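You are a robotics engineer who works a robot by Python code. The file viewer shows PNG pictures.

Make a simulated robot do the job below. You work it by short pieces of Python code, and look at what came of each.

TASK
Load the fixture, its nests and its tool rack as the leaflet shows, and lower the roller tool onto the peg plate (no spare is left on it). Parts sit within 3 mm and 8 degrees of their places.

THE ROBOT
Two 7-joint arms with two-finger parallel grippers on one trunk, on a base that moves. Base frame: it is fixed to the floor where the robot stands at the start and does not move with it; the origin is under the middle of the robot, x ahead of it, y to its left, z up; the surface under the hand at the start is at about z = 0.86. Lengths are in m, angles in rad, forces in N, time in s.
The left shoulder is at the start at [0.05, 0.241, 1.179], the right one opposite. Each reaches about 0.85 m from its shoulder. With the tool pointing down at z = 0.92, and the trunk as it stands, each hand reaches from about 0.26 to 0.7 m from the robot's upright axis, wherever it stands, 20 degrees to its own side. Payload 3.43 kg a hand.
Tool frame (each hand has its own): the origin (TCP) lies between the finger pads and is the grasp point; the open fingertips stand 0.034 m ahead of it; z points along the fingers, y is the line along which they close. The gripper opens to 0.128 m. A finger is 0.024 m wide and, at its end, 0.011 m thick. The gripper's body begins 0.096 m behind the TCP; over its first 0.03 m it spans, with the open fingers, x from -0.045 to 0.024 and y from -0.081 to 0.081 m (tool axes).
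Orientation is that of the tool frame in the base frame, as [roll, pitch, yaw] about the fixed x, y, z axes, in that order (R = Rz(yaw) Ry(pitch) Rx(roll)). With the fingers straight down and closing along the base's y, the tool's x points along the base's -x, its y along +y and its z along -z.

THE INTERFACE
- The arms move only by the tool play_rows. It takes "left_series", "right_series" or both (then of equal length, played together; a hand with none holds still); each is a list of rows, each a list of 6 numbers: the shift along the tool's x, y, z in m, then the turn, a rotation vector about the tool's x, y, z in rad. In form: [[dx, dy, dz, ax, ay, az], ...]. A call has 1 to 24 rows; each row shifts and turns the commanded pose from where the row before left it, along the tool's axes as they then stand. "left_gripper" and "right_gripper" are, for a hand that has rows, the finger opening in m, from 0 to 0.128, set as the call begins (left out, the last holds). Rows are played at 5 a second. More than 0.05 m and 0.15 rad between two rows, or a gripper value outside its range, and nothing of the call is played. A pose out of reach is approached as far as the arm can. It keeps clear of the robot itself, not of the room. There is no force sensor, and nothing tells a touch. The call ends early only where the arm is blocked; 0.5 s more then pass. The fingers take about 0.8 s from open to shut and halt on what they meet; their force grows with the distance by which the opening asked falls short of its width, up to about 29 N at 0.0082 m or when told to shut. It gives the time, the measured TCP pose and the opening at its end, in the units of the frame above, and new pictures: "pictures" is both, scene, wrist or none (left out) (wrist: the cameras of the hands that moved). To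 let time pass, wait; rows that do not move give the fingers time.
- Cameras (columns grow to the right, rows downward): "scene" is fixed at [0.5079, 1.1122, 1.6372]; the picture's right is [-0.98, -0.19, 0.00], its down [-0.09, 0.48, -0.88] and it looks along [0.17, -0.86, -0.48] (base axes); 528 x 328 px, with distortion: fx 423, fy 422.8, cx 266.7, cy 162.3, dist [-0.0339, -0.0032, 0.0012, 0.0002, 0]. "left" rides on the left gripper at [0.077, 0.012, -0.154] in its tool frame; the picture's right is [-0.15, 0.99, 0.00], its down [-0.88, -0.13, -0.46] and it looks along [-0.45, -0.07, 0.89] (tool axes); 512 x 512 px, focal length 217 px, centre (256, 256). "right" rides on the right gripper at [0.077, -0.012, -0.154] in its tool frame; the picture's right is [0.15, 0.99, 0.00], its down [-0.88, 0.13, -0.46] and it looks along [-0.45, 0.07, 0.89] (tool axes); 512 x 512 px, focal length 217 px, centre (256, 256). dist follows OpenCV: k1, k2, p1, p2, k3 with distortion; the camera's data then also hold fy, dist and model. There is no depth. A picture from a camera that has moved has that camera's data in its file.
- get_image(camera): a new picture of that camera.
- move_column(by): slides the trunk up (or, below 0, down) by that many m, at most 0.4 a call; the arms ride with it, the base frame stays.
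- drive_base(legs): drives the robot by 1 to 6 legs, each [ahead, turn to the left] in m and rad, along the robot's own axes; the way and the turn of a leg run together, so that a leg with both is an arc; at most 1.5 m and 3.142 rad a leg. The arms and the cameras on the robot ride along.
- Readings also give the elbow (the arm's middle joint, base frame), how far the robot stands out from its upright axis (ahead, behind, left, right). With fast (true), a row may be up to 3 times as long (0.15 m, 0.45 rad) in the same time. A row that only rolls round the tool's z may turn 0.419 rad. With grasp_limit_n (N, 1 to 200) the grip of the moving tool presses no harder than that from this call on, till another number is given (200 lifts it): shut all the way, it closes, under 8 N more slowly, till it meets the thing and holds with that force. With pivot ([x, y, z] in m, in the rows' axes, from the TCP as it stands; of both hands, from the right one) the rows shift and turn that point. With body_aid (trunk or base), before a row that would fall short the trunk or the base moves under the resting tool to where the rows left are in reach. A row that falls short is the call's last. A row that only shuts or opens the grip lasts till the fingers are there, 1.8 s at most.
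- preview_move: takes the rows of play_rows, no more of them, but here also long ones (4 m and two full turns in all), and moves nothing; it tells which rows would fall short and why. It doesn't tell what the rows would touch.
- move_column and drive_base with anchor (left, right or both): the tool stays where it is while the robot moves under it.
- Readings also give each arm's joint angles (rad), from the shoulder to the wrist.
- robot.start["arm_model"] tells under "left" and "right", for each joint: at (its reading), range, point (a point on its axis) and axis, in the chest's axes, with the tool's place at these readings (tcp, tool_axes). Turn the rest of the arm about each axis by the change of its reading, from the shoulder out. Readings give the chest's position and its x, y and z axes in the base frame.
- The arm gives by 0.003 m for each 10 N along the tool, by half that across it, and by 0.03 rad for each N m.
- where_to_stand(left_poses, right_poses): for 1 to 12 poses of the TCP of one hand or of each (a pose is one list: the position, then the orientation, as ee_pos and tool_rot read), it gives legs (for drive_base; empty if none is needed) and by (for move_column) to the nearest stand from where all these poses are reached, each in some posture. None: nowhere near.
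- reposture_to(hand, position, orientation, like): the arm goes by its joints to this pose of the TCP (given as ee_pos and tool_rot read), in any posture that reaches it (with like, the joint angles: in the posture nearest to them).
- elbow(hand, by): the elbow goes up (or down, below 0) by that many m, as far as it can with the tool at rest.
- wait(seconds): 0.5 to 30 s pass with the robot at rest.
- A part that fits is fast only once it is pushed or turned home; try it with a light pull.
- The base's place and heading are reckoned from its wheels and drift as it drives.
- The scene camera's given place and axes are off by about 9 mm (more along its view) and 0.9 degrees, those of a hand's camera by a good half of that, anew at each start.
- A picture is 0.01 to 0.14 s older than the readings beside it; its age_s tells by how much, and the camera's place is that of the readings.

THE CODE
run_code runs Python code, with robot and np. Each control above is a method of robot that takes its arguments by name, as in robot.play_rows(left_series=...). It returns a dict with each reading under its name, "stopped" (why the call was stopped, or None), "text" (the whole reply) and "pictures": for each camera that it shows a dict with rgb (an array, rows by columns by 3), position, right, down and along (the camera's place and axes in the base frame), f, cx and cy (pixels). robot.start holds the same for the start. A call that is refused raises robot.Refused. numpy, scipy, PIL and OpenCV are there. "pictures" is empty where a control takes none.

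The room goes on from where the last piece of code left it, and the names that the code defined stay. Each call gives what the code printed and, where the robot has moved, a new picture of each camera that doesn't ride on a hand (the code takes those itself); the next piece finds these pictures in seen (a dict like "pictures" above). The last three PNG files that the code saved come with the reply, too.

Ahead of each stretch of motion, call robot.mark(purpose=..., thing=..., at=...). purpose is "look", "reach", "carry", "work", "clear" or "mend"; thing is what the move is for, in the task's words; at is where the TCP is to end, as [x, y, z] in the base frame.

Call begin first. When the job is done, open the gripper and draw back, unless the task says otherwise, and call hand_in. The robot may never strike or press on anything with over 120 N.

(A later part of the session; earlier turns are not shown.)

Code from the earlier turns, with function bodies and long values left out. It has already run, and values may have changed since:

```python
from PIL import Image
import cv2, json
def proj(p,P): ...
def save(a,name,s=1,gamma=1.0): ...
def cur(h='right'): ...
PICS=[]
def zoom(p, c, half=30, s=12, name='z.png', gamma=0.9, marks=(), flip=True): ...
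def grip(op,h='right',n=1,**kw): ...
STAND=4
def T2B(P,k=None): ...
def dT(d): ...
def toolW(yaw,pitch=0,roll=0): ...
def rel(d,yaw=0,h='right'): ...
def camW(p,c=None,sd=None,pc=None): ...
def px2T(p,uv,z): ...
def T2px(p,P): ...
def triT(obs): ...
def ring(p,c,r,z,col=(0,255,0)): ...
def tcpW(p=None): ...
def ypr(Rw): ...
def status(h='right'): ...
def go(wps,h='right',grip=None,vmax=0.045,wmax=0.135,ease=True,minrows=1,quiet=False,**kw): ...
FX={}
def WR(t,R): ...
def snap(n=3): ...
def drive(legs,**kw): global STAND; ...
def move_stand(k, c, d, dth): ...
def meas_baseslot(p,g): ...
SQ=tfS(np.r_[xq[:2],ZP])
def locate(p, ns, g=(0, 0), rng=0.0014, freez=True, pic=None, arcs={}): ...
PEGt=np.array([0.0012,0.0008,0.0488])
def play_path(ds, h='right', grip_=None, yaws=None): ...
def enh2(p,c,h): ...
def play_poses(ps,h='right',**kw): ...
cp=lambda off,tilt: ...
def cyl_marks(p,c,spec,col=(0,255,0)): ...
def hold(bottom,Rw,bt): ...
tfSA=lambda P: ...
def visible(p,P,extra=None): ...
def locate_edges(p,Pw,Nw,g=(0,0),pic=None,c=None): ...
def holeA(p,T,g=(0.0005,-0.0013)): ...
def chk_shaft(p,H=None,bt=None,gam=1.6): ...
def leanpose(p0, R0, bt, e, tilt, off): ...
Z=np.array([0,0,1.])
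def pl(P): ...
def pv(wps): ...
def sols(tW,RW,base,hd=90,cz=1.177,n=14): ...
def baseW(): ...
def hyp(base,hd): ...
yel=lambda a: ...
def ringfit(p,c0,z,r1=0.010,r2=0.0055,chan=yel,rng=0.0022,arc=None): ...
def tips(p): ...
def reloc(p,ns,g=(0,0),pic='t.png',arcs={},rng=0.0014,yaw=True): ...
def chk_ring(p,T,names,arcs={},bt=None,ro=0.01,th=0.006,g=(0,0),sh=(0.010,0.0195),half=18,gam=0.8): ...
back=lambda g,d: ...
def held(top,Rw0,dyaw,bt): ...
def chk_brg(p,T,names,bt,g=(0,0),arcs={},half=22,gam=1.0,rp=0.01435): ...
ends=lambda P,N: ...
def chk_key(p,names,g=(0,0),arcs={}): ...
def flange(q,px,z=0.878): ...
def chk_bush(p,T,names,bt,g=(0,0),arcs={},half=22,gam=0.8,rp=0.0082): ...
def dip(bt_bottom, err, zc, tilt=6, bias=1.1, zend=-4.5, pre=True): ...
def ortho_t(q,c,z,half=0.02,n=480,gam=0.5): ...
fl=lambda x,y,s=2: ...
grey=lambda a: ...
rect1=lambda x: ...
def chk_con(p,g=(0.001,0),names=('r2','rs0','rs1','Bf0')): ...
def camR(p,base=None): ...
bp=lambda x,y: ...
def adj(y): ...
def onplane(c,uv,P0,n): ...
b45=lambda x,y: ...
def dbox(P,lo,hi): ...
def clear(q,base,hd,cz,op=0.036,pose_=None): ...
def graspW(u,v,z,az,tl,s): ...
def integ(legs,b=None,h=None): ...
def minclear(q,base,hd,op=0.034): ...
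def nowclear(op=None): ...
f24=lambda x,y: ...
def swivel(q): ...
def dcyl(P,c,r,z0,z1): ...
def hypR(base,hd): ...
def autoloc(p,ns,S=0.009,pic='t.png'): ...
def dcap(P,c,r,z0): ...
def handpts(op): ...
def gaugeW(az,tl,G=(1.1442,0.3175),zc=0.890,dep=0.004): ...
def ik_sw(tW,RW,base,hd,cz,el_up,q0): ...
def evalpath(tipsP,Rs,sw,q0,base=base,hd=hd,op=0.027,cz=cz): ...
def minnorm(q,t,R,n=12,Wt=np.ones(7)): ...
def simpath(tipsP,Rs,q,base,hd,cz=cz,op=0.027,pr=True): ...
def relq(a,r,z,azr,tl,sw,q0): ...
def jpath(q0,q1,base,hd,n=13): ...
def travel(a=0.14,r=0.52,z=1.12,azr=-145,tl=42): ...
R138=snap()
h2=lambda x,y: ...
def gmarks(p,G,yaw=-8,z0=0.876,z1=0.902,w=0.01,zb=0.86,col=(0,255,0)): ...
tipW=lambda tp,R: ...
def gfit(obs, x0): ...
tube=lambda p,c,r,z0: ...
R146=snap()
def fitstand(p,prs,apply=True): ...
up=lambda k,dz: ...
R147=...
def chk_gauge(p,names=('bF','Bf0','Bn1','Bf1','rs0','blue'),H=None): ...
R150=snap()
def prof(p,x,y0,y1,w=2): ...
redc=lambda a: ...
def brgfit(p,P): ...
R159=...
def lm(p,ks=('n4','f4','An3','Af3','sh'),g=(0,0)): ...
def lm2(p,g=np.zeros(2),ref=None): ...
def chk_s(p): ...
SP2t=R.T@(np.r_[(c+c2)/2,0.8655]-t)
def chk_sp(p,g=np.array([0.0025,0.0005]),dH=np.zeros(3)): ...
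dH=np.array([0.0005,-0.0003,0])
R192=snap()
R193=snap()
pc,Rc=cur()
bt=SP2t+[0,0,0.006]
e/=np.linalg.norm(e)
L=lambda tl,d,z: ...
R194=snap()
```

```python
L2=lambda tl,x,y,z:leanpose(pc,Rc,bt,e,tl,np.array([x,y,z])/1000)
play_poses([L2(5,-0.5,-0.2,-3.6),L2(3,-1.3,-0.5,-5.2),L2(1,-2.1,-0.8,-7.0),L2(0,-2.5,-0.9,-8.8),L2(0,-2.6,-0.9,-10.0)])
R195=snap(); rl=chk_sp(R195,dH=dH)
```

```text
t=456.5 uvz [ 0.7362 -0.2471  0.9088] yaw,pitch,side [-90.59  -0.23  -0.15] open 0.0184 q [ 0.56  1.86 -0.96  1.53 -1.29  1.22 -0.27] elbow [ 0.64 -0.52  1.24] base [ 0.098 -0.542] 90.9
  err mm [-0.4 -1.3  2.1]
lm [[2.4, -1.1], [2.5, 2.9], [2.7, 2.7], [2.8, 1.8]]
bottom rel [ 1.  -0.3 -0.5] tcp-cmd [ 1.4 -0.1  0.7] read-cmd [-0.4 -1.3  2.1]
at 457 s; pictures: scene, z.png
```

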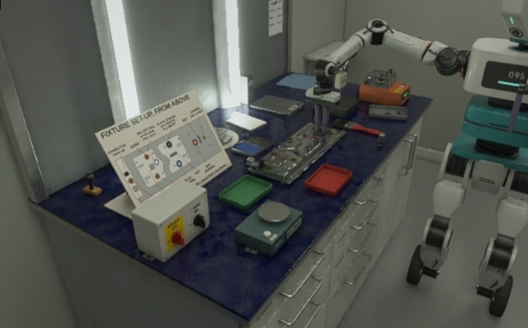

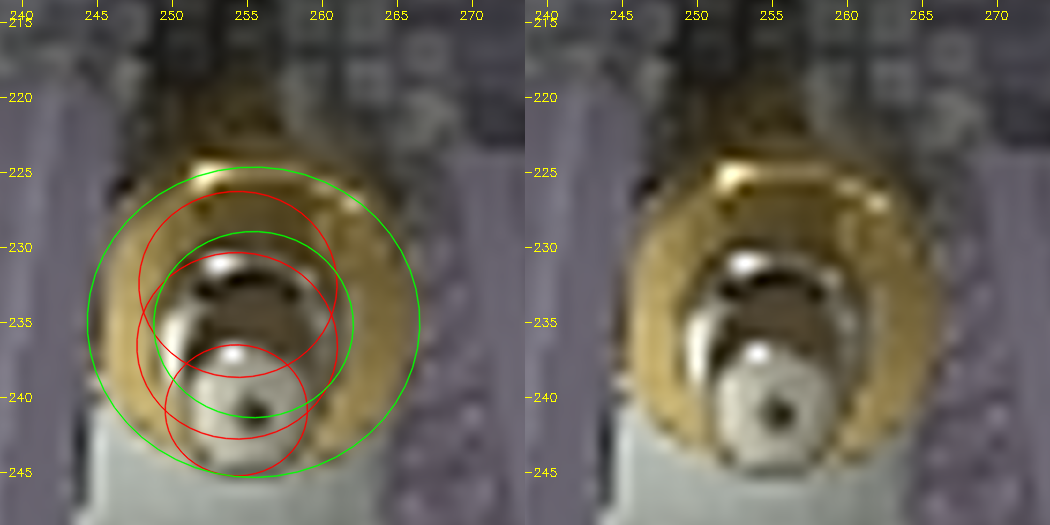

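```python
robot.mark(purpose="clear",thing="spacer",at=[float(x) for x in T2B([0.72,-0.245,0.98])])
grip(0.028); R196=snap(); rl=chk_sp(R196,dH=dH)
RT=np.array([0.487,-0.285,0.885]); c=[]
for p,k in PICS:
    if 'base' in p and 'tcp' in p:
        cam=camW(p); uv=proj(cam,RT); d=RT-cam['position']
        if d@cam['along']>0 and 15<uv[0]<497 and 15<uv[1]<290 and not(200<uv[0]<320 and uv[1]>215) and np.linalg.norm(d)<0.6: c.append((np.linalg.norm(d),p,uv))
c.sort(key=lambda x:x[0]); print([(round(d,2),p['id']) for d,p,uv in c])
sel=c[:4]+[x for x in c if x[1]['id'] in(R147['id'],R138['id'],R150['id'],R159['id'])][:4]
ims=[zoom(p,uv,22,8,None,0.8,flip=False) for d,p,uv in sel]; print([p['id'] for d,p,uv in sel])
while len(ims)<8: ims.append(ims[0]*0)
Image.fromarray(np.vstack([np.hstack(ims[:4]),np.hstack(ims[4:8])])).save('a.png')
zoom(R146,(50,130),55,9,'b.png',1.0,flip=False);
```

```text
opening 0.0278 t 457.5
lm [[4.1, 1.8], [2.5, 2.9], [2.6, 2.7], [2.8, 1.8]]
bottom rel [ 0.9 -0.3 -0.5] tcp-cmd [ 1.4 -0.1  0.7] read-cmd [-0.3 -1.4  2.1]
[(np.float64(0.26), 45), (np.float64(0.28), 72), (np.float64(0.29), 44), (np.float64(0.34), 71), (np.float64(0.34), 179), (np.float64(0.35), 162), (np.float64(0.35), 74), (np.float64(0.41), 96), (np.float64(0.44), 161), (np.float64(0.47), 32), (np.float64(0.51), 138)]
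[45, 72, 44, 71, 161, 138]
at 458 s; pictures: scene, z.png, a.png, b.png
```

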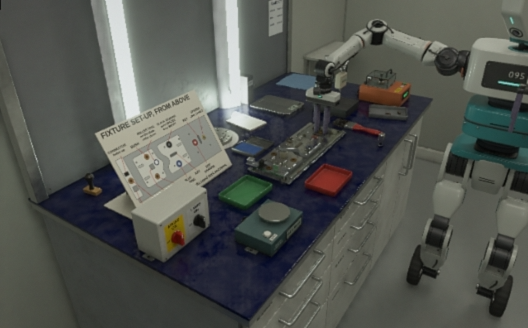

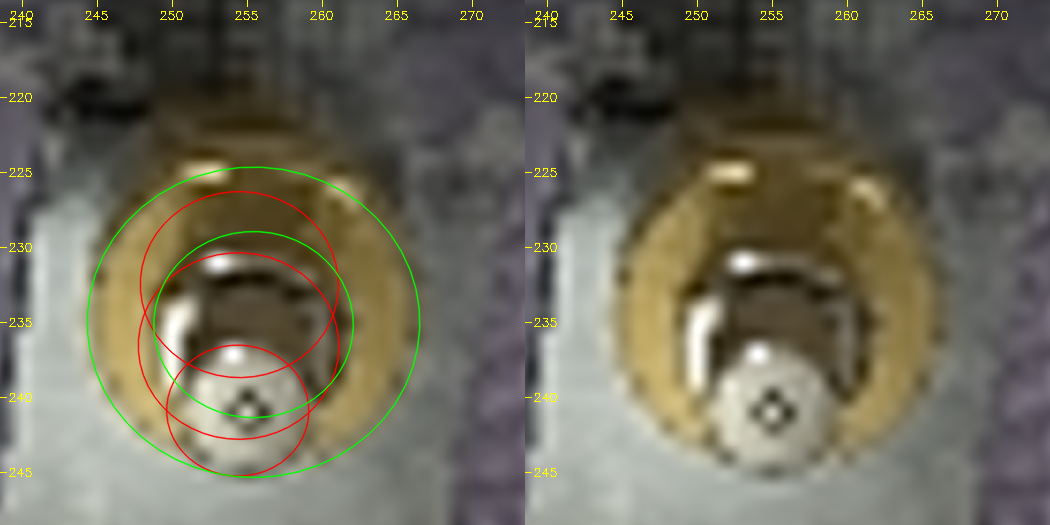

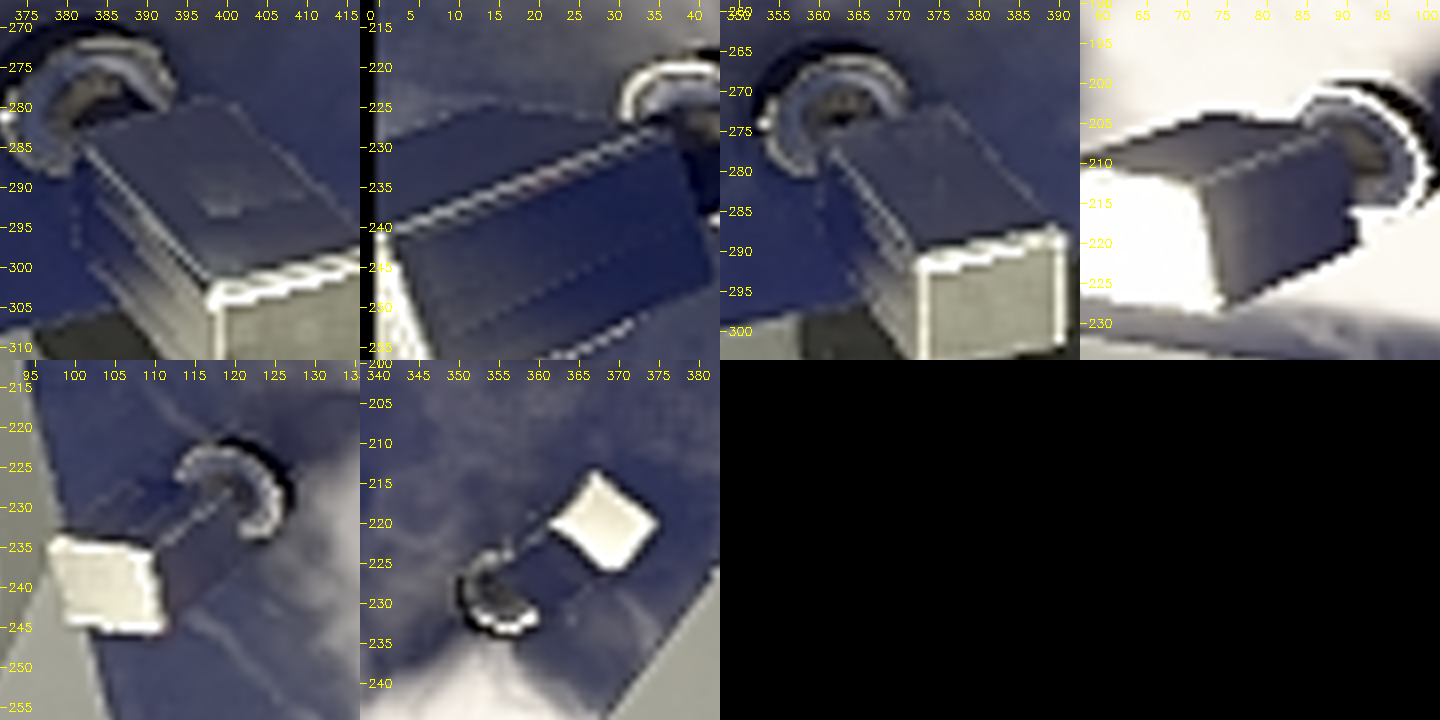

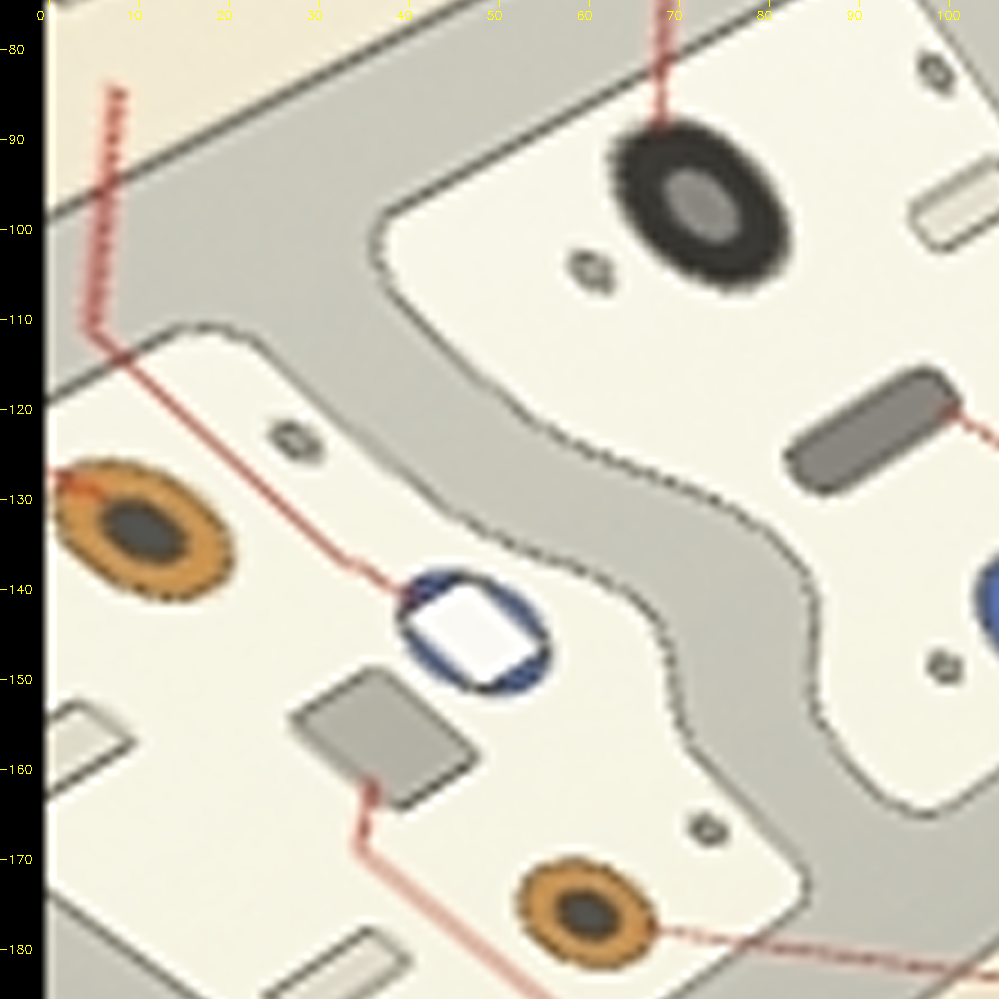

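```python
src=np.array([(27.7,123.7),(73.2,166.9),(11.2,133.5),(59.8,176.2),(37.6,156.6),(99.5,148.8),(60.3,104.7),(72.5,97.3),(98.5,82.6)])
print(SQ); dst=np.array([FX['Bf1'][0][:2],FX['Bn1'][0][:2],FX['Bbf'][0][:2],FX['Bbn'][0][:2],np.asarray(SQ)[:2],FX['An2'][0][:2],FX['Af2'][0][:2],FX['Ash'][0][:2],FX['Af3'][0][:2]])
for n in(5,9):
    Hm,_=cv2.findHomography(src[:n],dst[:n]*1000); f=lambda x:cv2.perspectiveTransform(np.array(x,float)[None],Hm)[0]
    print(n,(f(src)-dst*1000).round(1).tolist()); print('roller',f([(47.3,144.8)]).round(1),'square',f([(39.8,143.3),(46.5,139.0),(54.6,146.3),(48.7,150.6)]).round(1).tolist())
pp={p['id']:p for p,k in PICS if 'id' in p}
ims=[zoom(pp[i],T2px(pp[i],[0.487,-0.285,0.897]),30,8,None,0.7,flip=False) for i in(44,71,179)]+[zoom(R147,h2(718,197),20,12,None,0.9,flip=False)[:488,:488]]
Image.fromarray(np.vstack([np.hstack(ims[:2]),np.hstack(ims[2:])])).save('a.png')
```

```text
[0.73834417 0.05056861 0.891     ]
5 [[-0.0, -0.1], [0.0, 0.1], [-0.1, 0.0], [-0.1, -0.1], [0.1, 0.1], [0.4, -0.7], [-0.6, -0.0], [-0.7, 0.2], [-0.6, 0.9]]
roller [[744.6  23.8]] square [[751.6, 30.8], [751.6, 17.3], [737.5, 16.8], [737.0, 29.7]]
9 [[0.2, 0.0], [-0.1, 0.3], [0.0, -0.1], [-0.1, -0.3], [0.0, 0.0], [0.2, -0.1], [-0.2, 0.0], [-0.1, 0.0], [0.1, -0.0]]
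roller [[744.6  23.9]] square [[751.6, 30.9], [751.6, 17.5], [737.4, 17.0], [736.9, 29.8]]
at 458 s; pictures: a.png
```

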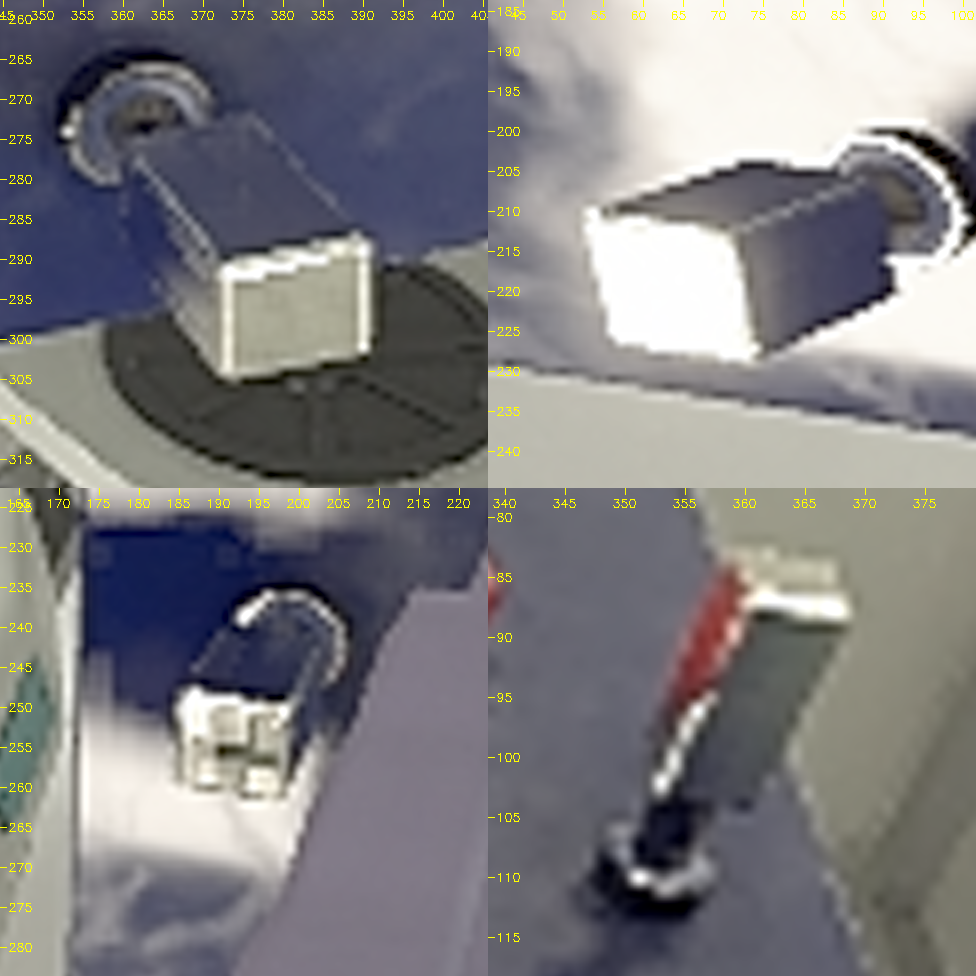

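```python
C={44:[(372.6,290.3),(390.5,287.0),(390.7,301.5),(372.8,304.8)],71:[(53.2,210),(72,212.8),(74.3,228.3),(56,226.2)],179:[(184.7,247.8),(199.3,249.3),(198.3,261.3),(184.9,260)]}
Bc={44:(362.3,273),71:(92,209),179:(199,243.3)}
for i in C:
    b_=px2T(pp[i],Bc[i],0.8665); tc=np.mean(C[i],0)
    zs=np.arange(0.90,0.96,0.0005); z=zs[np.argmin([np.linalg.norm(px2T(pp[i],tc,z)[:2]-b_[:2]) for z in zs])]
    Q=np.array([px2T(pp[i],x,z)[:2] for x in C[i]]); E=np.roll(Q,-1,0)-Q
    print(i,b_.round(4),'top z',round(z,4),Q.mean(0).round(4),'sides',(np.linalg.norm(E,axis=1)*1000).round(1),'yaw',((np.degrees(np.arctan2(E[:,1],E[:,0]))+45)%90-45).round(1))
print(triT([(pp[i],np.mean(C[i],0)) for i in C]))
for z in(0.88,0.885,0.89): print(z,px2T(pp[44],(361,276),z).round(4),px2T(pp[44],(372.6,290.3),0.927).round(4))
print('peg top etc',PEGt, px2T(R147,h2(718,173),0.927))
```

```text
44 [ 0.487  -0.2846  0.8665] top z 0.912 [ 0.4869 -0.2849] sides [17.9 19.7 18.6 19.9] yaw [-2.3  1.1 -1.8 -0.9]
71 [ 0.4857 -0.2886  0.8665] top z 0.912 [ 0.4863 -0.2879] sides [19.2 18.3 19.5 19. ] yaw [-0.2 -4.4  1.7 -5.2]
179 [ 0.4888 -0.2822  0.8665] top z 0.9075 [ 0.488 -0.282] sides [20.4 19.6 19.2 19.6] yaw [ 4.  -0.4  4.1  2.9]
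(array([ 0.48591559, -0.28437506,  0.90836993]), [array([-2.3, -1.2]), array([-0.7, -1. ]), array([-1.7,  1.6])])
0.88 [ 0.4935 -0.2776  0.88  ] [ 0.5106 -0.2693  0.927 ]
0.885 [ 0.4974 -0.2757  0.885 ] [ 0.5106 -0.2693  0.927 ]
0.89 [ 0.5013 -0.2737  0.89  ] [ 0.5106 -0.2693  0.927 ]
peg top etc [0.0012 0.0008 0.0488] [ 0.51958118 -0.23189122  0.927     ]
at 458 s; pictures: none, as the robot has not moved
```

```python
cmd=cur(); move_stand(STAND,np.array([0.73,-0.24]),np.array([-0.004,-0.002]),0)
RT=np.array([0.487,-0.285]); Ru=toolW(-90.5,0); tR=np.array([*RT,0.924])
wps=[rel([0,0,0.04]),WR([0.68,-0.252,0.975],Ru),WR(tR+[0.015,0.002,0.052],Ru),WR(tR+[0,0,0.038],Ru)]
s=pv(wps+[WR(tR,Ru)]); print(s)
if s=='OK':
    ok=go(wps[:1],quiet=True,ease=False,minrows=2)
    robot.mark(purpose="reach",thing="roller tool",at=[float(x) for x in T2B(tR)])
    ok=ok and go(wps[1:],grip=0.032); R197=snap(); p=R197; save(p['rgb'],'r.png',2,0.9); print(tips(p),dT(p['tcp'][0]-cur()[0])*1000)
    mk=gmarks(p,RT,0,0.878,0.910)[:2]+[ring(p,np.r_[RT,0.8665],0.011,0.8665,(255,0,0))]; c=T2px(p,[*RT,0.895])
    Image.fromarray(np.hstack([zoom(p,c,30,9,None,0.8,marks=mk,flip=False),zoom(p,c,30,9,None,0.8,flip=False)])).save('z.png')
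```

```text
OK
t=460.3 uvz [ 0.4882 -0.2858  0.9632] yaw,pitch,side [-9.059e+01 -2.300e-01 -3.000e-02] open 0.0317 q [ 0.6   2.01 -0.7   2.4  -1.36  1.27  0.56] elbow [ 0.62 -0.54  1.28] base [ 0.094 -0.544] 90.9
  rows 8 err mm [ 1.2 -0.8  1.2] deg [ 0.23  0.03 -0.09]
[ 0.48806147 -0.28616656  0.92980755] [ 1.03734579 -1.29909098  1.80728148]
at 460 s; pictures: scene, r.png, z.png
```

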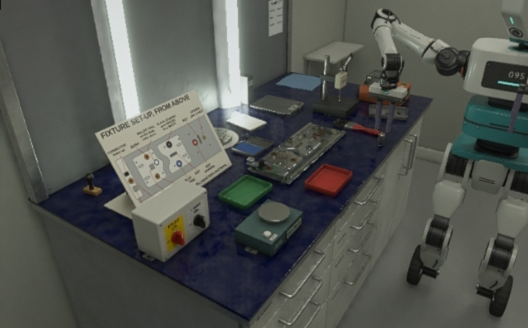

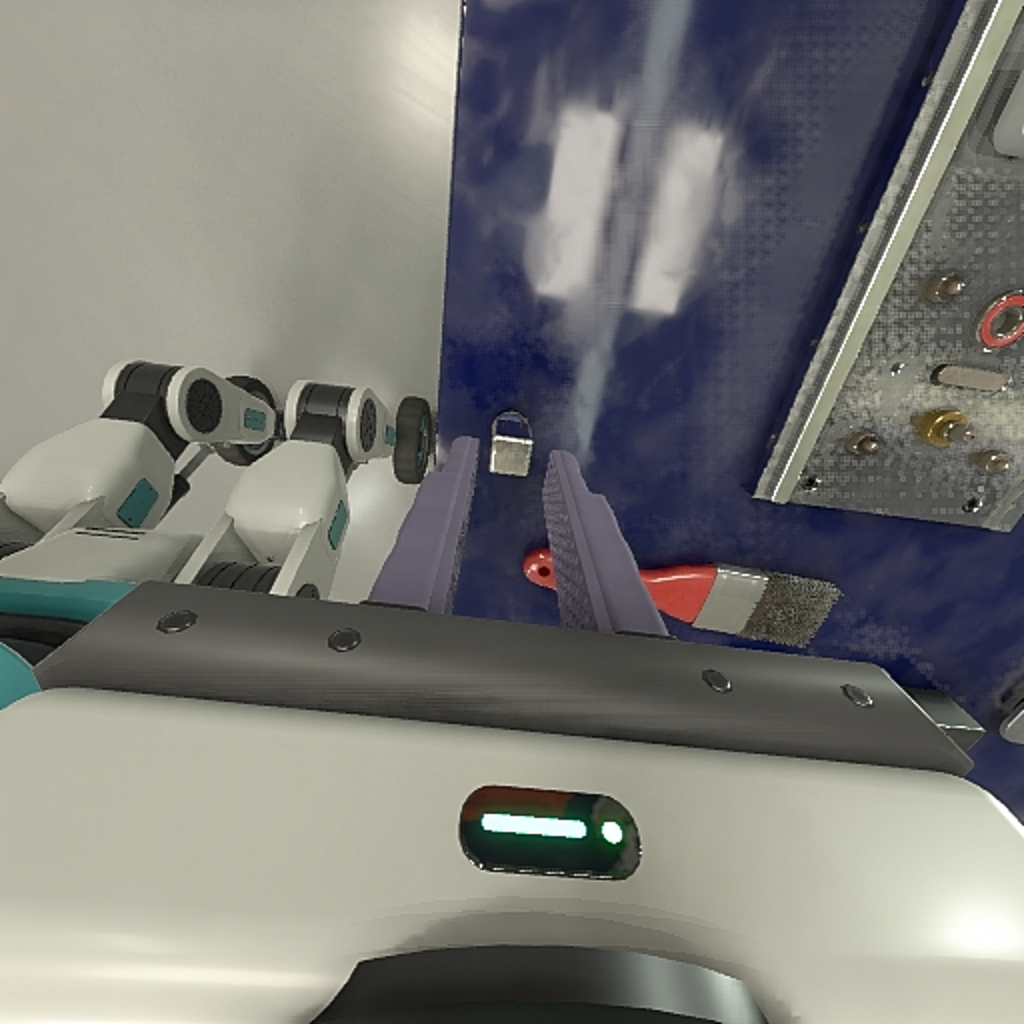

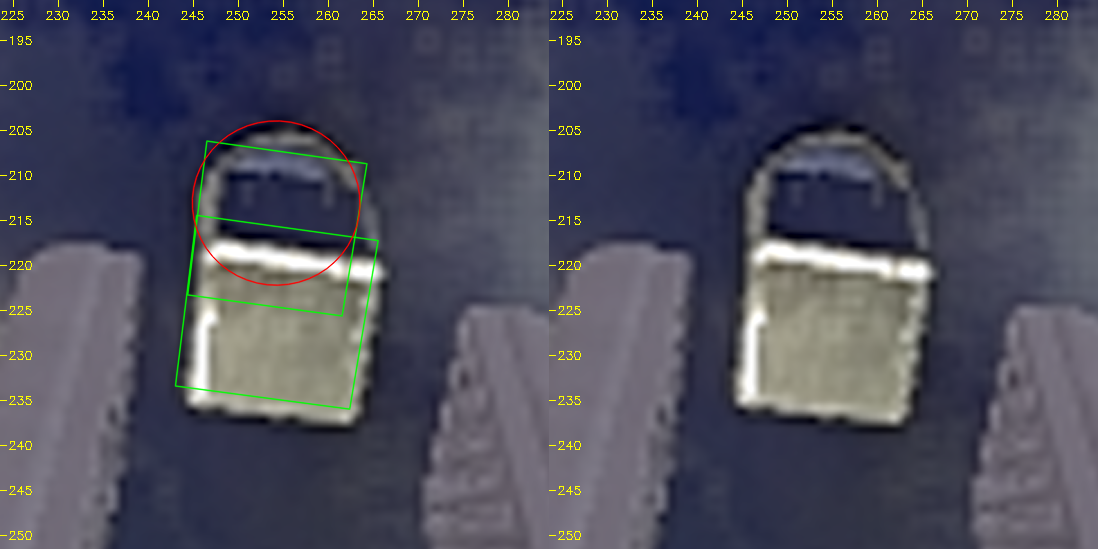

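```python
p=R197; cs=[(246.2,217.3),(266.2,219.8),(263.3,237.8),(244.3,235.5)]; b_=px2T(p,(255.3,214.3),0.8665)
for z in(0.910,0.912,0.914):
    Q=np.array([px2T(p,x,z)[:2] for x in cs]); E=np.roll(Q,-1,0)-Q; print(z,Q.mean(0).round(4),b_.round(4),(np.linalg.norm(E,axis=1)*1000).round(1),((np.degrees(np.arctan2(E[:,1],E[:,0]))+45)%90-45).round(1))
RT=np.array([px2T(p,x,0.912)[:2] for x in cs]).mean(0); D=np.r_[RT,0.891]-tips(p)+[0,-0.0005,0]; print(D)
play_path([D*0.35,D*0.7,D*0.92,D])
R198=snap(); p=R198; print(tips(p),RT)
mk=gmarks(p,RT,0,0.878,0.912)[:2]+[ring(p,np.r_[RT,0.8665],0.011,0.8665,(255,0,0))]; c=T2px(p,[*RT,0.895])
Image.fromarray(np.hstack([zoom(p,c,30,9,None,0.8,marks=mk,flip=False),zoom(p,c,30,9,None,0.8,flip=False)])).save('z.png')
```

```text
0.91 [ 0.4883 -0.2873] [ 0.4885 -0.2861  0.8665] [19.9 19.4 19.7 19.4] [0.8 0.6 0.7 1.2]
0.912 [ 0.4882 -0.2866] [ 0.4885 -0.2861  0.8665] [19.7 19.2 19.5 19.2] [0.8 0.6 0.7 1.2]
0.914 [ 0.4881 -0.2859] [ 0.4885 -0.2861  0.8665] [19.5 19.  19.3 19. ] [0.8 0.6 0.7 1.2]
[ 0.00012492 -0.0009292  -0.03880755]
t=461.5 uvz [ 0.4862 -0.2861  0.9241] yaw,pitch,side [-90.59  -0.23  -0.15] open 0.0317 q [ 0.53  1.96 -0.78  2.41 -1.49  1.18  0.61] elbow [ 0.63 -0.53  1.27] base [ 0.094 -0.544] 90.9
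  err mm [-1.  -0.2  0.9]
[ 0.48703568 -0.28621602  0.88919317] [ 0.48818639 -0.28659576]
at 461 s; pictures: scene, z.png
```

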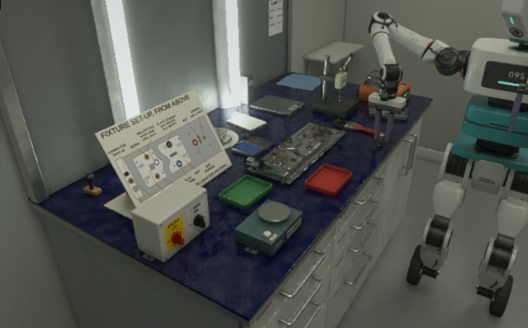

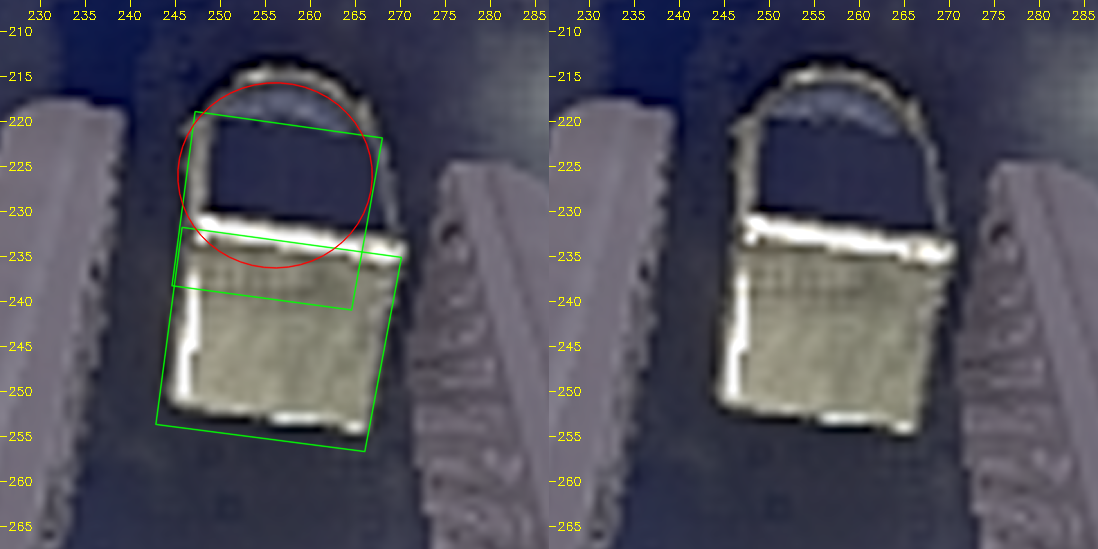

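```python
t,R=tcpW(p); off=R.T@(px2T(p,(257.2,242.7),0.9115)-t); print(off)
play_path([R[:,1]*(off[1]-0.0003)*1.15])
grip(0.0); R199=snap(); p=R199; t,R=tcpW(p); print(tips(p),ypr(R),dT(p['tcp_read'][0]-p['tcp'][0])*1000)
c=(255,236); Image.fromarray(np.hstack([zoom(q,c,28,9,None,0.8,flip=False) for q in(R198,R199)])).save('z.png')
```

```text
[0.00127716 0.00173091 0.01169318]
t=461.9 uvz [ 0.488  -0.2873  0.9237] yaw,pitch,side [-90.58  -0.29  -0.15] open 0.0317 q [ 0.54  1.97 -0.79  2.41 -1.49  1.17  0.6 ] elbow [ 0.63 -0.53  1.27] base [ 0.094 -0.544] 90.9
  err mm [-0.8 -1.3  0.5]
opening 0.0182 t 462.7
[ 0.49002408 -0.28762101  0.88893716] [-9.052e+01 -1.800e-01 -8.000e-02] [-2.02075403  0.47777478  0.7630523 ]
at 463 s; pictures: scene, z.png
```

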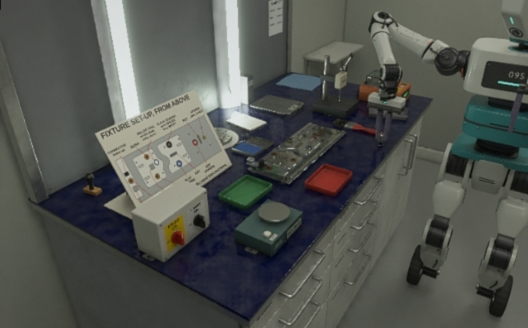

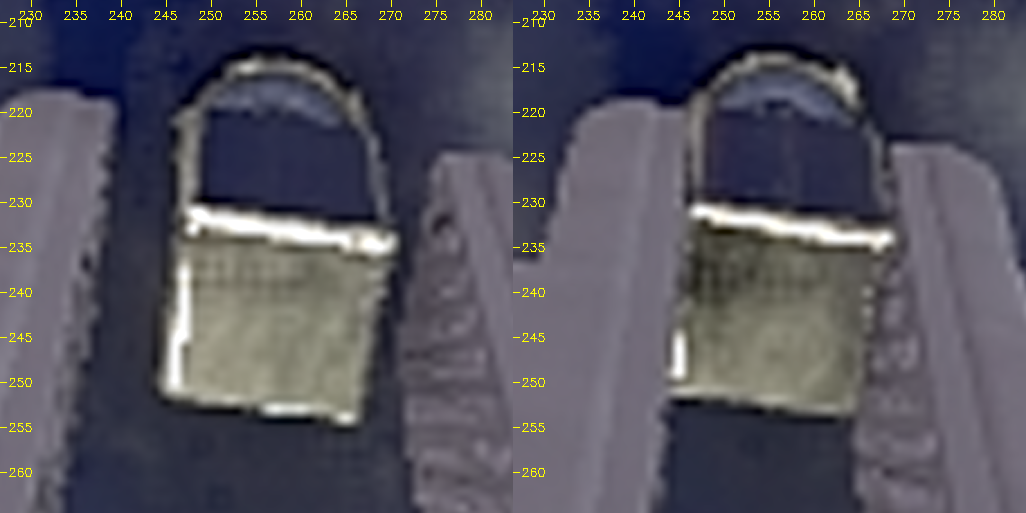

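```python
zt=t[2]-0.0117-0.0; Pt=px2T(p,(255.8,242.0),0.9112); Pr=px2T(p,(255.8,223.8),0.8665); print(Pt,Pr)
RTb=R.T@(np.r_[(Pt[:2]+Pr[:2])/2,0.8595]-t); print(RTb)
TG=np.array([0.7446,0.0238,0.891])
robot.mark(purpose="carry",thing="roller tool",at=[float(x) for x in T2B(TG+[0,0,0.064])])
ok=go([rel([0,0,0.04]),WR([0.56,-0.28,1.015],Ru),WR([0.66,-0.275,1.03],Ru)])
if ok:
    b_,h=baseW(); legs=[[0.28,0]]; integ(legs); r=drive(legs); print(r['stopped'])
    R200=snap(); save(R200['rgb'],'r.png',2,0.9); Image.fromarray(np.hstack([zoom(q,c,28,9,None,0.8,flip=False) for q in(R199,R200)])).save('z.png')
```

```text
[ 0.49055833 -0.28599063  0.9112    ] [ 0.49053427 -0.28539136  0.8665    ]
[0.00184062 0.00054675 0.06344243]
t=464.6 uvz [ 0.659  -0.2759  1.0322] yaw,pitch,side [-90.59  -0.23  -0.15] open 0.0182 q [ 0.7   2.11 -0.79  1.84 -1.18  1.45 -0.1 ] elbow [ 0.61 -0.57  1.3 ] base [ 0.094 -0.544] 90.9
  rows 7 err mm [-1.  -0.9  2.2] deg [ 0.23  0.15 -0.09]
  -> [ 0.09  -0.264] 90.9
t=466.8 uvz [0.6542 0.0083 1.0328] yaw,pitch,side [-90.47  -0.29  -0.15] open 0.0182 q [ 0.7   2.11 -0.79  1.84 -1.18  1.45 -0.1 ] elbow [ 0.61 -0.29  1.3 ] base [ 0.093 -0.267] 91.1
None
at 467 s; pictures: scene, r.png, z.png
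```

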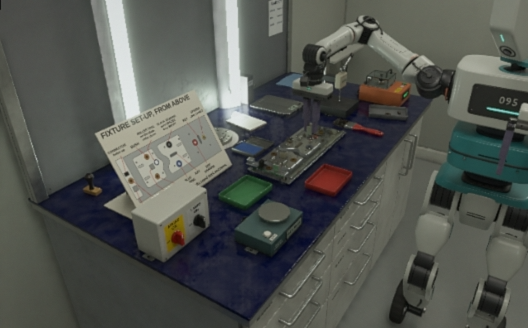

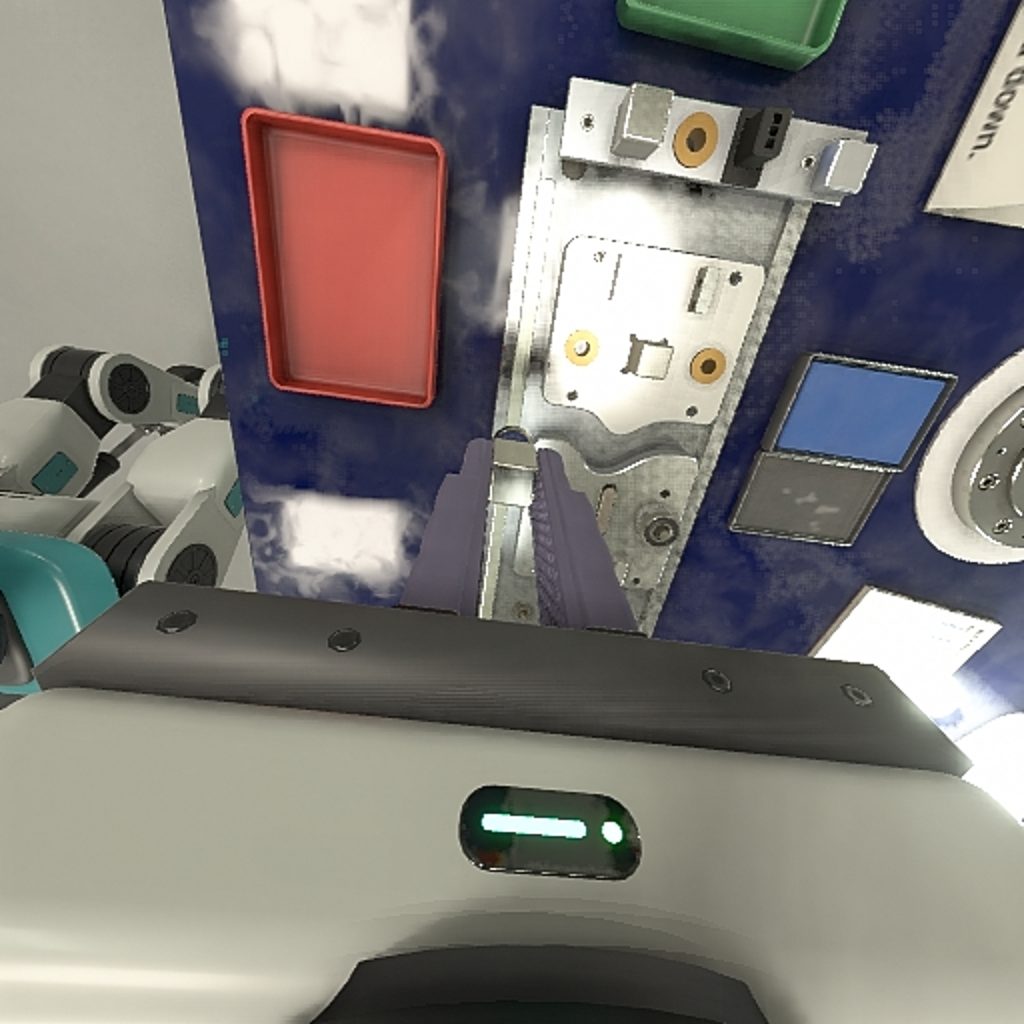

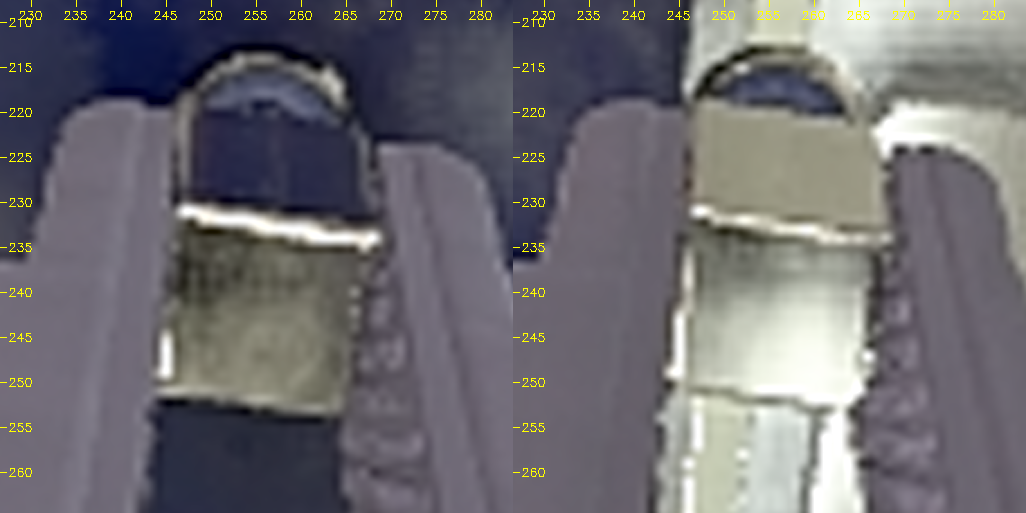

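```python
p=R200
fitstand(p,[(h2(572,396),FX['Bn1'][0]),(h2(692,411),FX['Bf1'][0]),(h2(735,278),FX['Bf0'][0]),(h2(599,257),FX['Bn0'][0]),(h2(581.5,347.5),up('Bbn',0.003)),(h2(708,366),up('Bbf',0.003)),(h2(665,493),FX['Af2'][0]),(h2(587,122),FX['rs1'][0])]); status()
for z in(0.915,0.92,0.925): print('peg top',z,px2T(p,h2(654,361),z).round(4),SQ.round(4))
Rr=toolW(-90.9,-0.15)
wps=[hold(TG+[-0.012,-0.004,0.052],Rr,RTb),hold(TG+[0,-0.001,0.011],Rr,RTb)]; s=pv(wps); print(s)
if s=='OK':
    go(wps); R201=snap(); p=R201; zoom(p,(256,205),100,5,'r.png',1.2,flip=False)
    f=locate(p,['Bn1','Bf1','Bf0','Bn0','bF'],pic='t.png',rng=0.0018); t,R=tcpW(p); P=t+R@RTb; print('rel',((P-f(TG))*1000).round(1),ypr(R),dT(p['tcp'][0]-cur()[0])*1000)
```

```text
shift [ 4.  -5.6] deg -1.34 res [[-0.1, 0.5], [-0.4, 0.0], [0.1, 0.2], [-0.0, 0.7], [0.1, -0.1], [-0.0, -0.2], [0.5, -0.6], [-0.1, -0.6]]
t=466.8 uvz [0.6568 0.0045 1.0328] yaw,pitch,side [-91.81  -0.29  -0.15] open 0.0182 q [ 0.7   2.11 -0.79  1.84 -1.18  1.45 -0.1 ] elbow [ 0.6  -0.29  1.3 ] base [ 0.089 -0.258] 89.8
peg top 0.915 [0.738  0.0513 0.915 ] [0.7383 0.0506 0.891 ]
peg top 0.92 [0.7364 0.0518 0.92  ] [0.7383 0.0506 0.891 ]
peg top 0.925 [0.7348 0.0523 0.925 ] [0.7383 0.0506 0.891 ]
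OK
t=468.8 uvz [0.743  0.0187 0.9663] yaw,pitch,side [-90.72   0.11   0.32] open 0.0182 q [ 0.62  1.94 -0.89  1.51 -1.26  1.35 -0.34] elbow [ 0.63 -0.25  1.26] base [ 0.089 -0.257] 89.8
  rows 5 err mm [-1.  -2.1  0.9] deg [-0.27 -0.32  0.18]
locate [ 1.45 -1.84  0.71] yaw -0.33 res px [-0.3  0.1 -0.1  0.1 -0.1 -0.2  1.2  0.2  0.  -0.3]
rel [-0.2 -2.4 10.6] [-9.092e+01 -6.000e-02  2.800e-01] [ 0.72569908 -3.09935569  0.33746031]
at 469 s; pictures: scene, r.png, t.png
```

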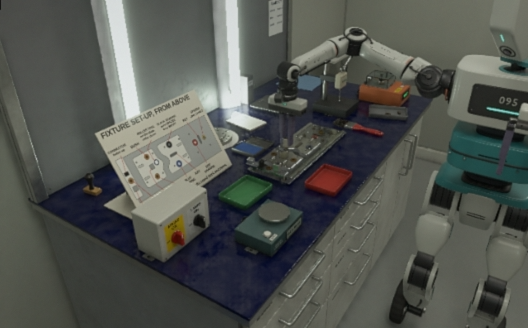

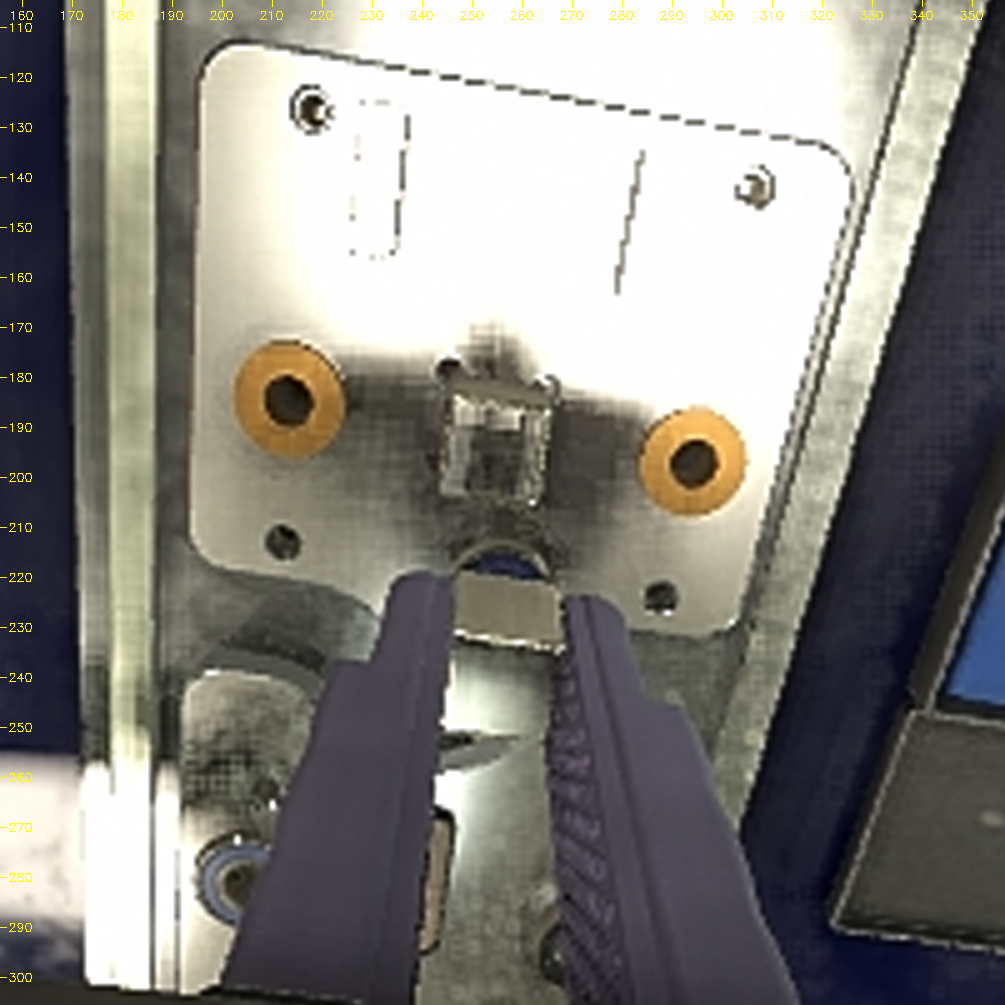

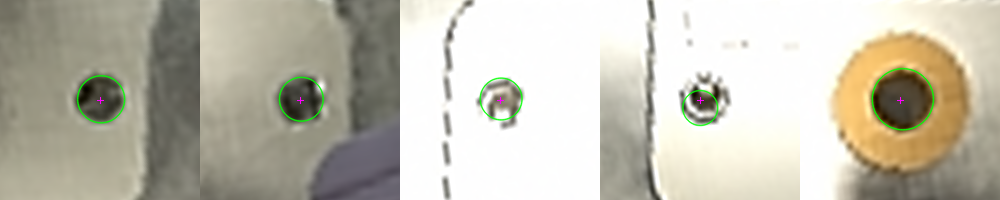

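```python
play_path([[0.0001,0.0016,-0.004],[0.0002,0.0025,-0.007],[0.0002,0.0026,-0.0085]])
def chk_r(p):
    f=locate(p,['Bn1','Bf1','Bf0','bF'],pic='t.png',rng=0.0016,g=(0.001,-0.001)); t,R=tcpW(p); P=t+R@RTb; H=f(TG); print('rel',((P-H)*1000).round(1),ypr(R),'tcp-cmd',(dT(p['tcp'][0]-cur()[0])*1000).round(1),'read-cmd',(dT(p['tcp_read'][0]-cur()[0])*1000).round(1))
    mk=gmarks(p,H,-0.7,H[2]+0.0185,H[2]+0.0517,w=0.0097)[:2]+[ring(p,H+[0,0,0.007],0.011,H[2]+0.007,(255,0,0))]
    Image.fromarray(np.hstack([zoom(p,(255,228),32,8,None,1.0,marks=mk,flip=False),zoom(p,(255,228),32,8,None,1.0,flip=False)])).save('z.png'); return P-H
R202=snap(); rl=chk_r(R202)
```

```text
t=469.7 uvz [0.7448 0.0214 0.9574] yaw,pitch,side [-90.72   0.11   0.32] open 0.0182 q [ 0.61  1.92 -0.9   1.5  -1.27  1.34 -0.33] elbow [ 0.63 -0.25  1.26] base [ 0.089 -0.257] 89.8
  err mm [ 0.6 -2.   0.5]
locate [ 0.76 -2.06 -0.31] yaw -0.28 res px [-0.3  0.1  0.1 -0.1  0.   0.2  0.1 -0.3]
rel [0.4 0.9 2.4] [-9.089e+01 -8.000e-02  1.900e-01] tcp-cmd [ 0.7 -2.6 -0.4] read-cmd [ 0.6 -2.   0.5]
at 470 s; pictures: scene, t.png, z.png
```

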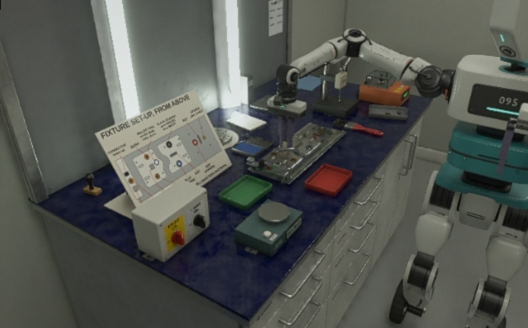

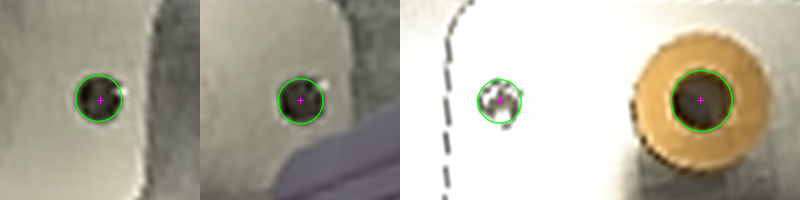

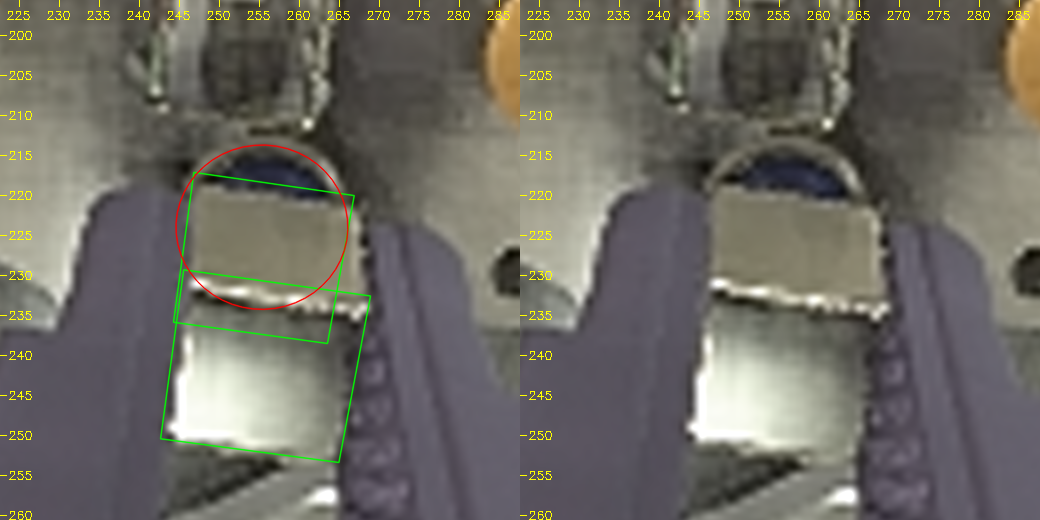

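```python
play_path([[-0.0002,-0.0004,-0.0016],[-0.0002,-0.0006,-0.0028],[-0.0002,-0.0006,-0.0035]])
R203=snap(); rl=chk_r(R203)
```

```text
t=470.5 uvz [0.7439 0.0221 0.9564] yaw,pitch,side [-90.84  -0.29   0.21] open 0.0182 q [ 0.61  1.92 -0.9   1.5  -1.26  1.33 -0.34] elbow [ 0.63 -0.25  1.26] base [ 0.089 -0.257] 89.8
  err mm [-0.1 -0.7  3. ]
locate [ 1.67 -1.51  0.14] yaw -0.22 res px [-0.3  0.   0.1 -0.1 -0.   0.5  0.1 -0.4]
rel [0.4 1.  1.6] [-90.88  -0.19   0.25] tcp-cmd [ 1.6 -1.5  2.8] read-cmd [-0.1 -0.7  3. ]
at 471 s; pictures: scene, t.png, z.png
```

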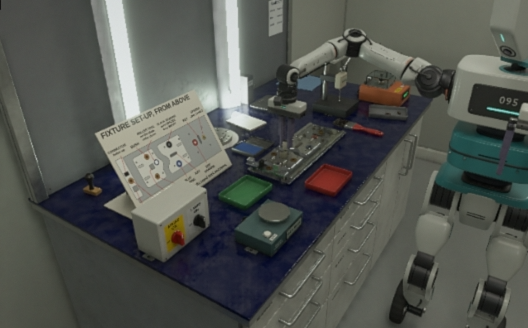

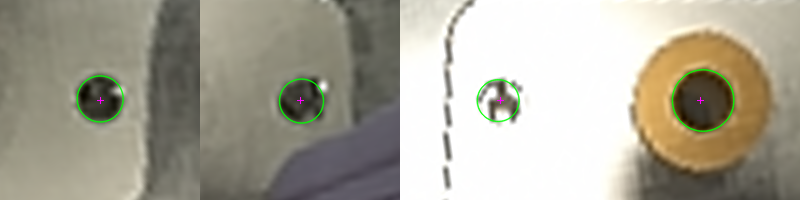

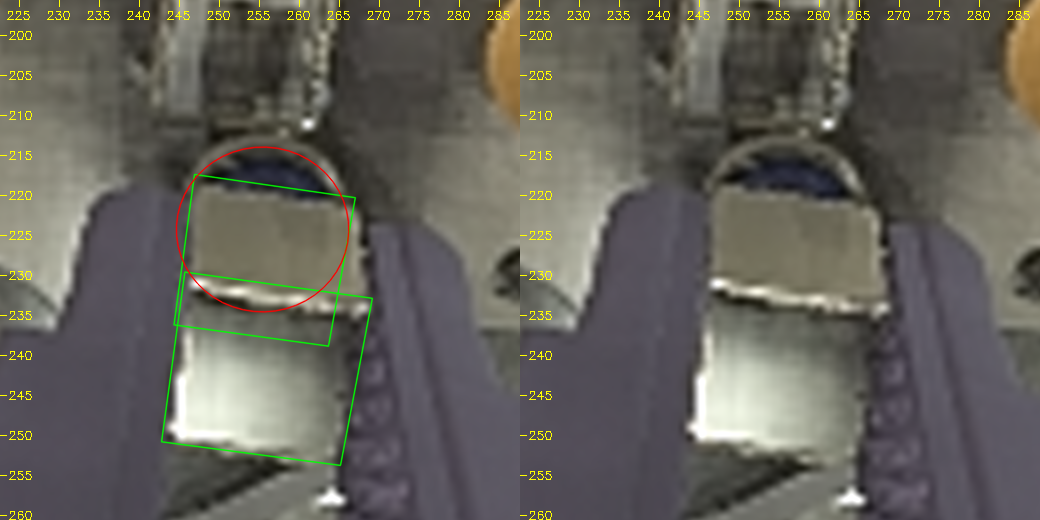

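```python
robot.mark(purpose="clear",thing="roller tool",at=[float(x) for x in T2B([0.60,0.0,1.10])])
play_path([[0,0.0006,0.002]]); grip(0.036)
R204=snap(); rl=chk_r(R204)
```

```text
t=471.0 uvz [0.7452 0.0222 0.9577] yaw,pitch,side [-9.089e+01 -0.000e+00  9.000e-02] open 0.0182 q [ 0.61  1.92 -0.9   1.49 -1.26  1.34 -0.34] elbow [ 0.62 -0.25  1.25] base [ 0.089 -0.257] 89.8
  err mm [ 1.2 -1.2  2.3]
opening 0.0362 t 471.7
locate [ 0.61 -2.02  0.42] yaw -0.5 res px [ 0.1 -0.1 -0.2  0.3 -0.2 -0.   0.5 -0.1]
rel [0.4 1.3 0.6] [-9.082e+01  2.000e-02  2.200e-01] tcp-cmd [ 0.5 -2.   0. ] read-cmd [-0.1 -1.2 -0. ]
at 472 s; pictures: scene, t.png, z.png
```

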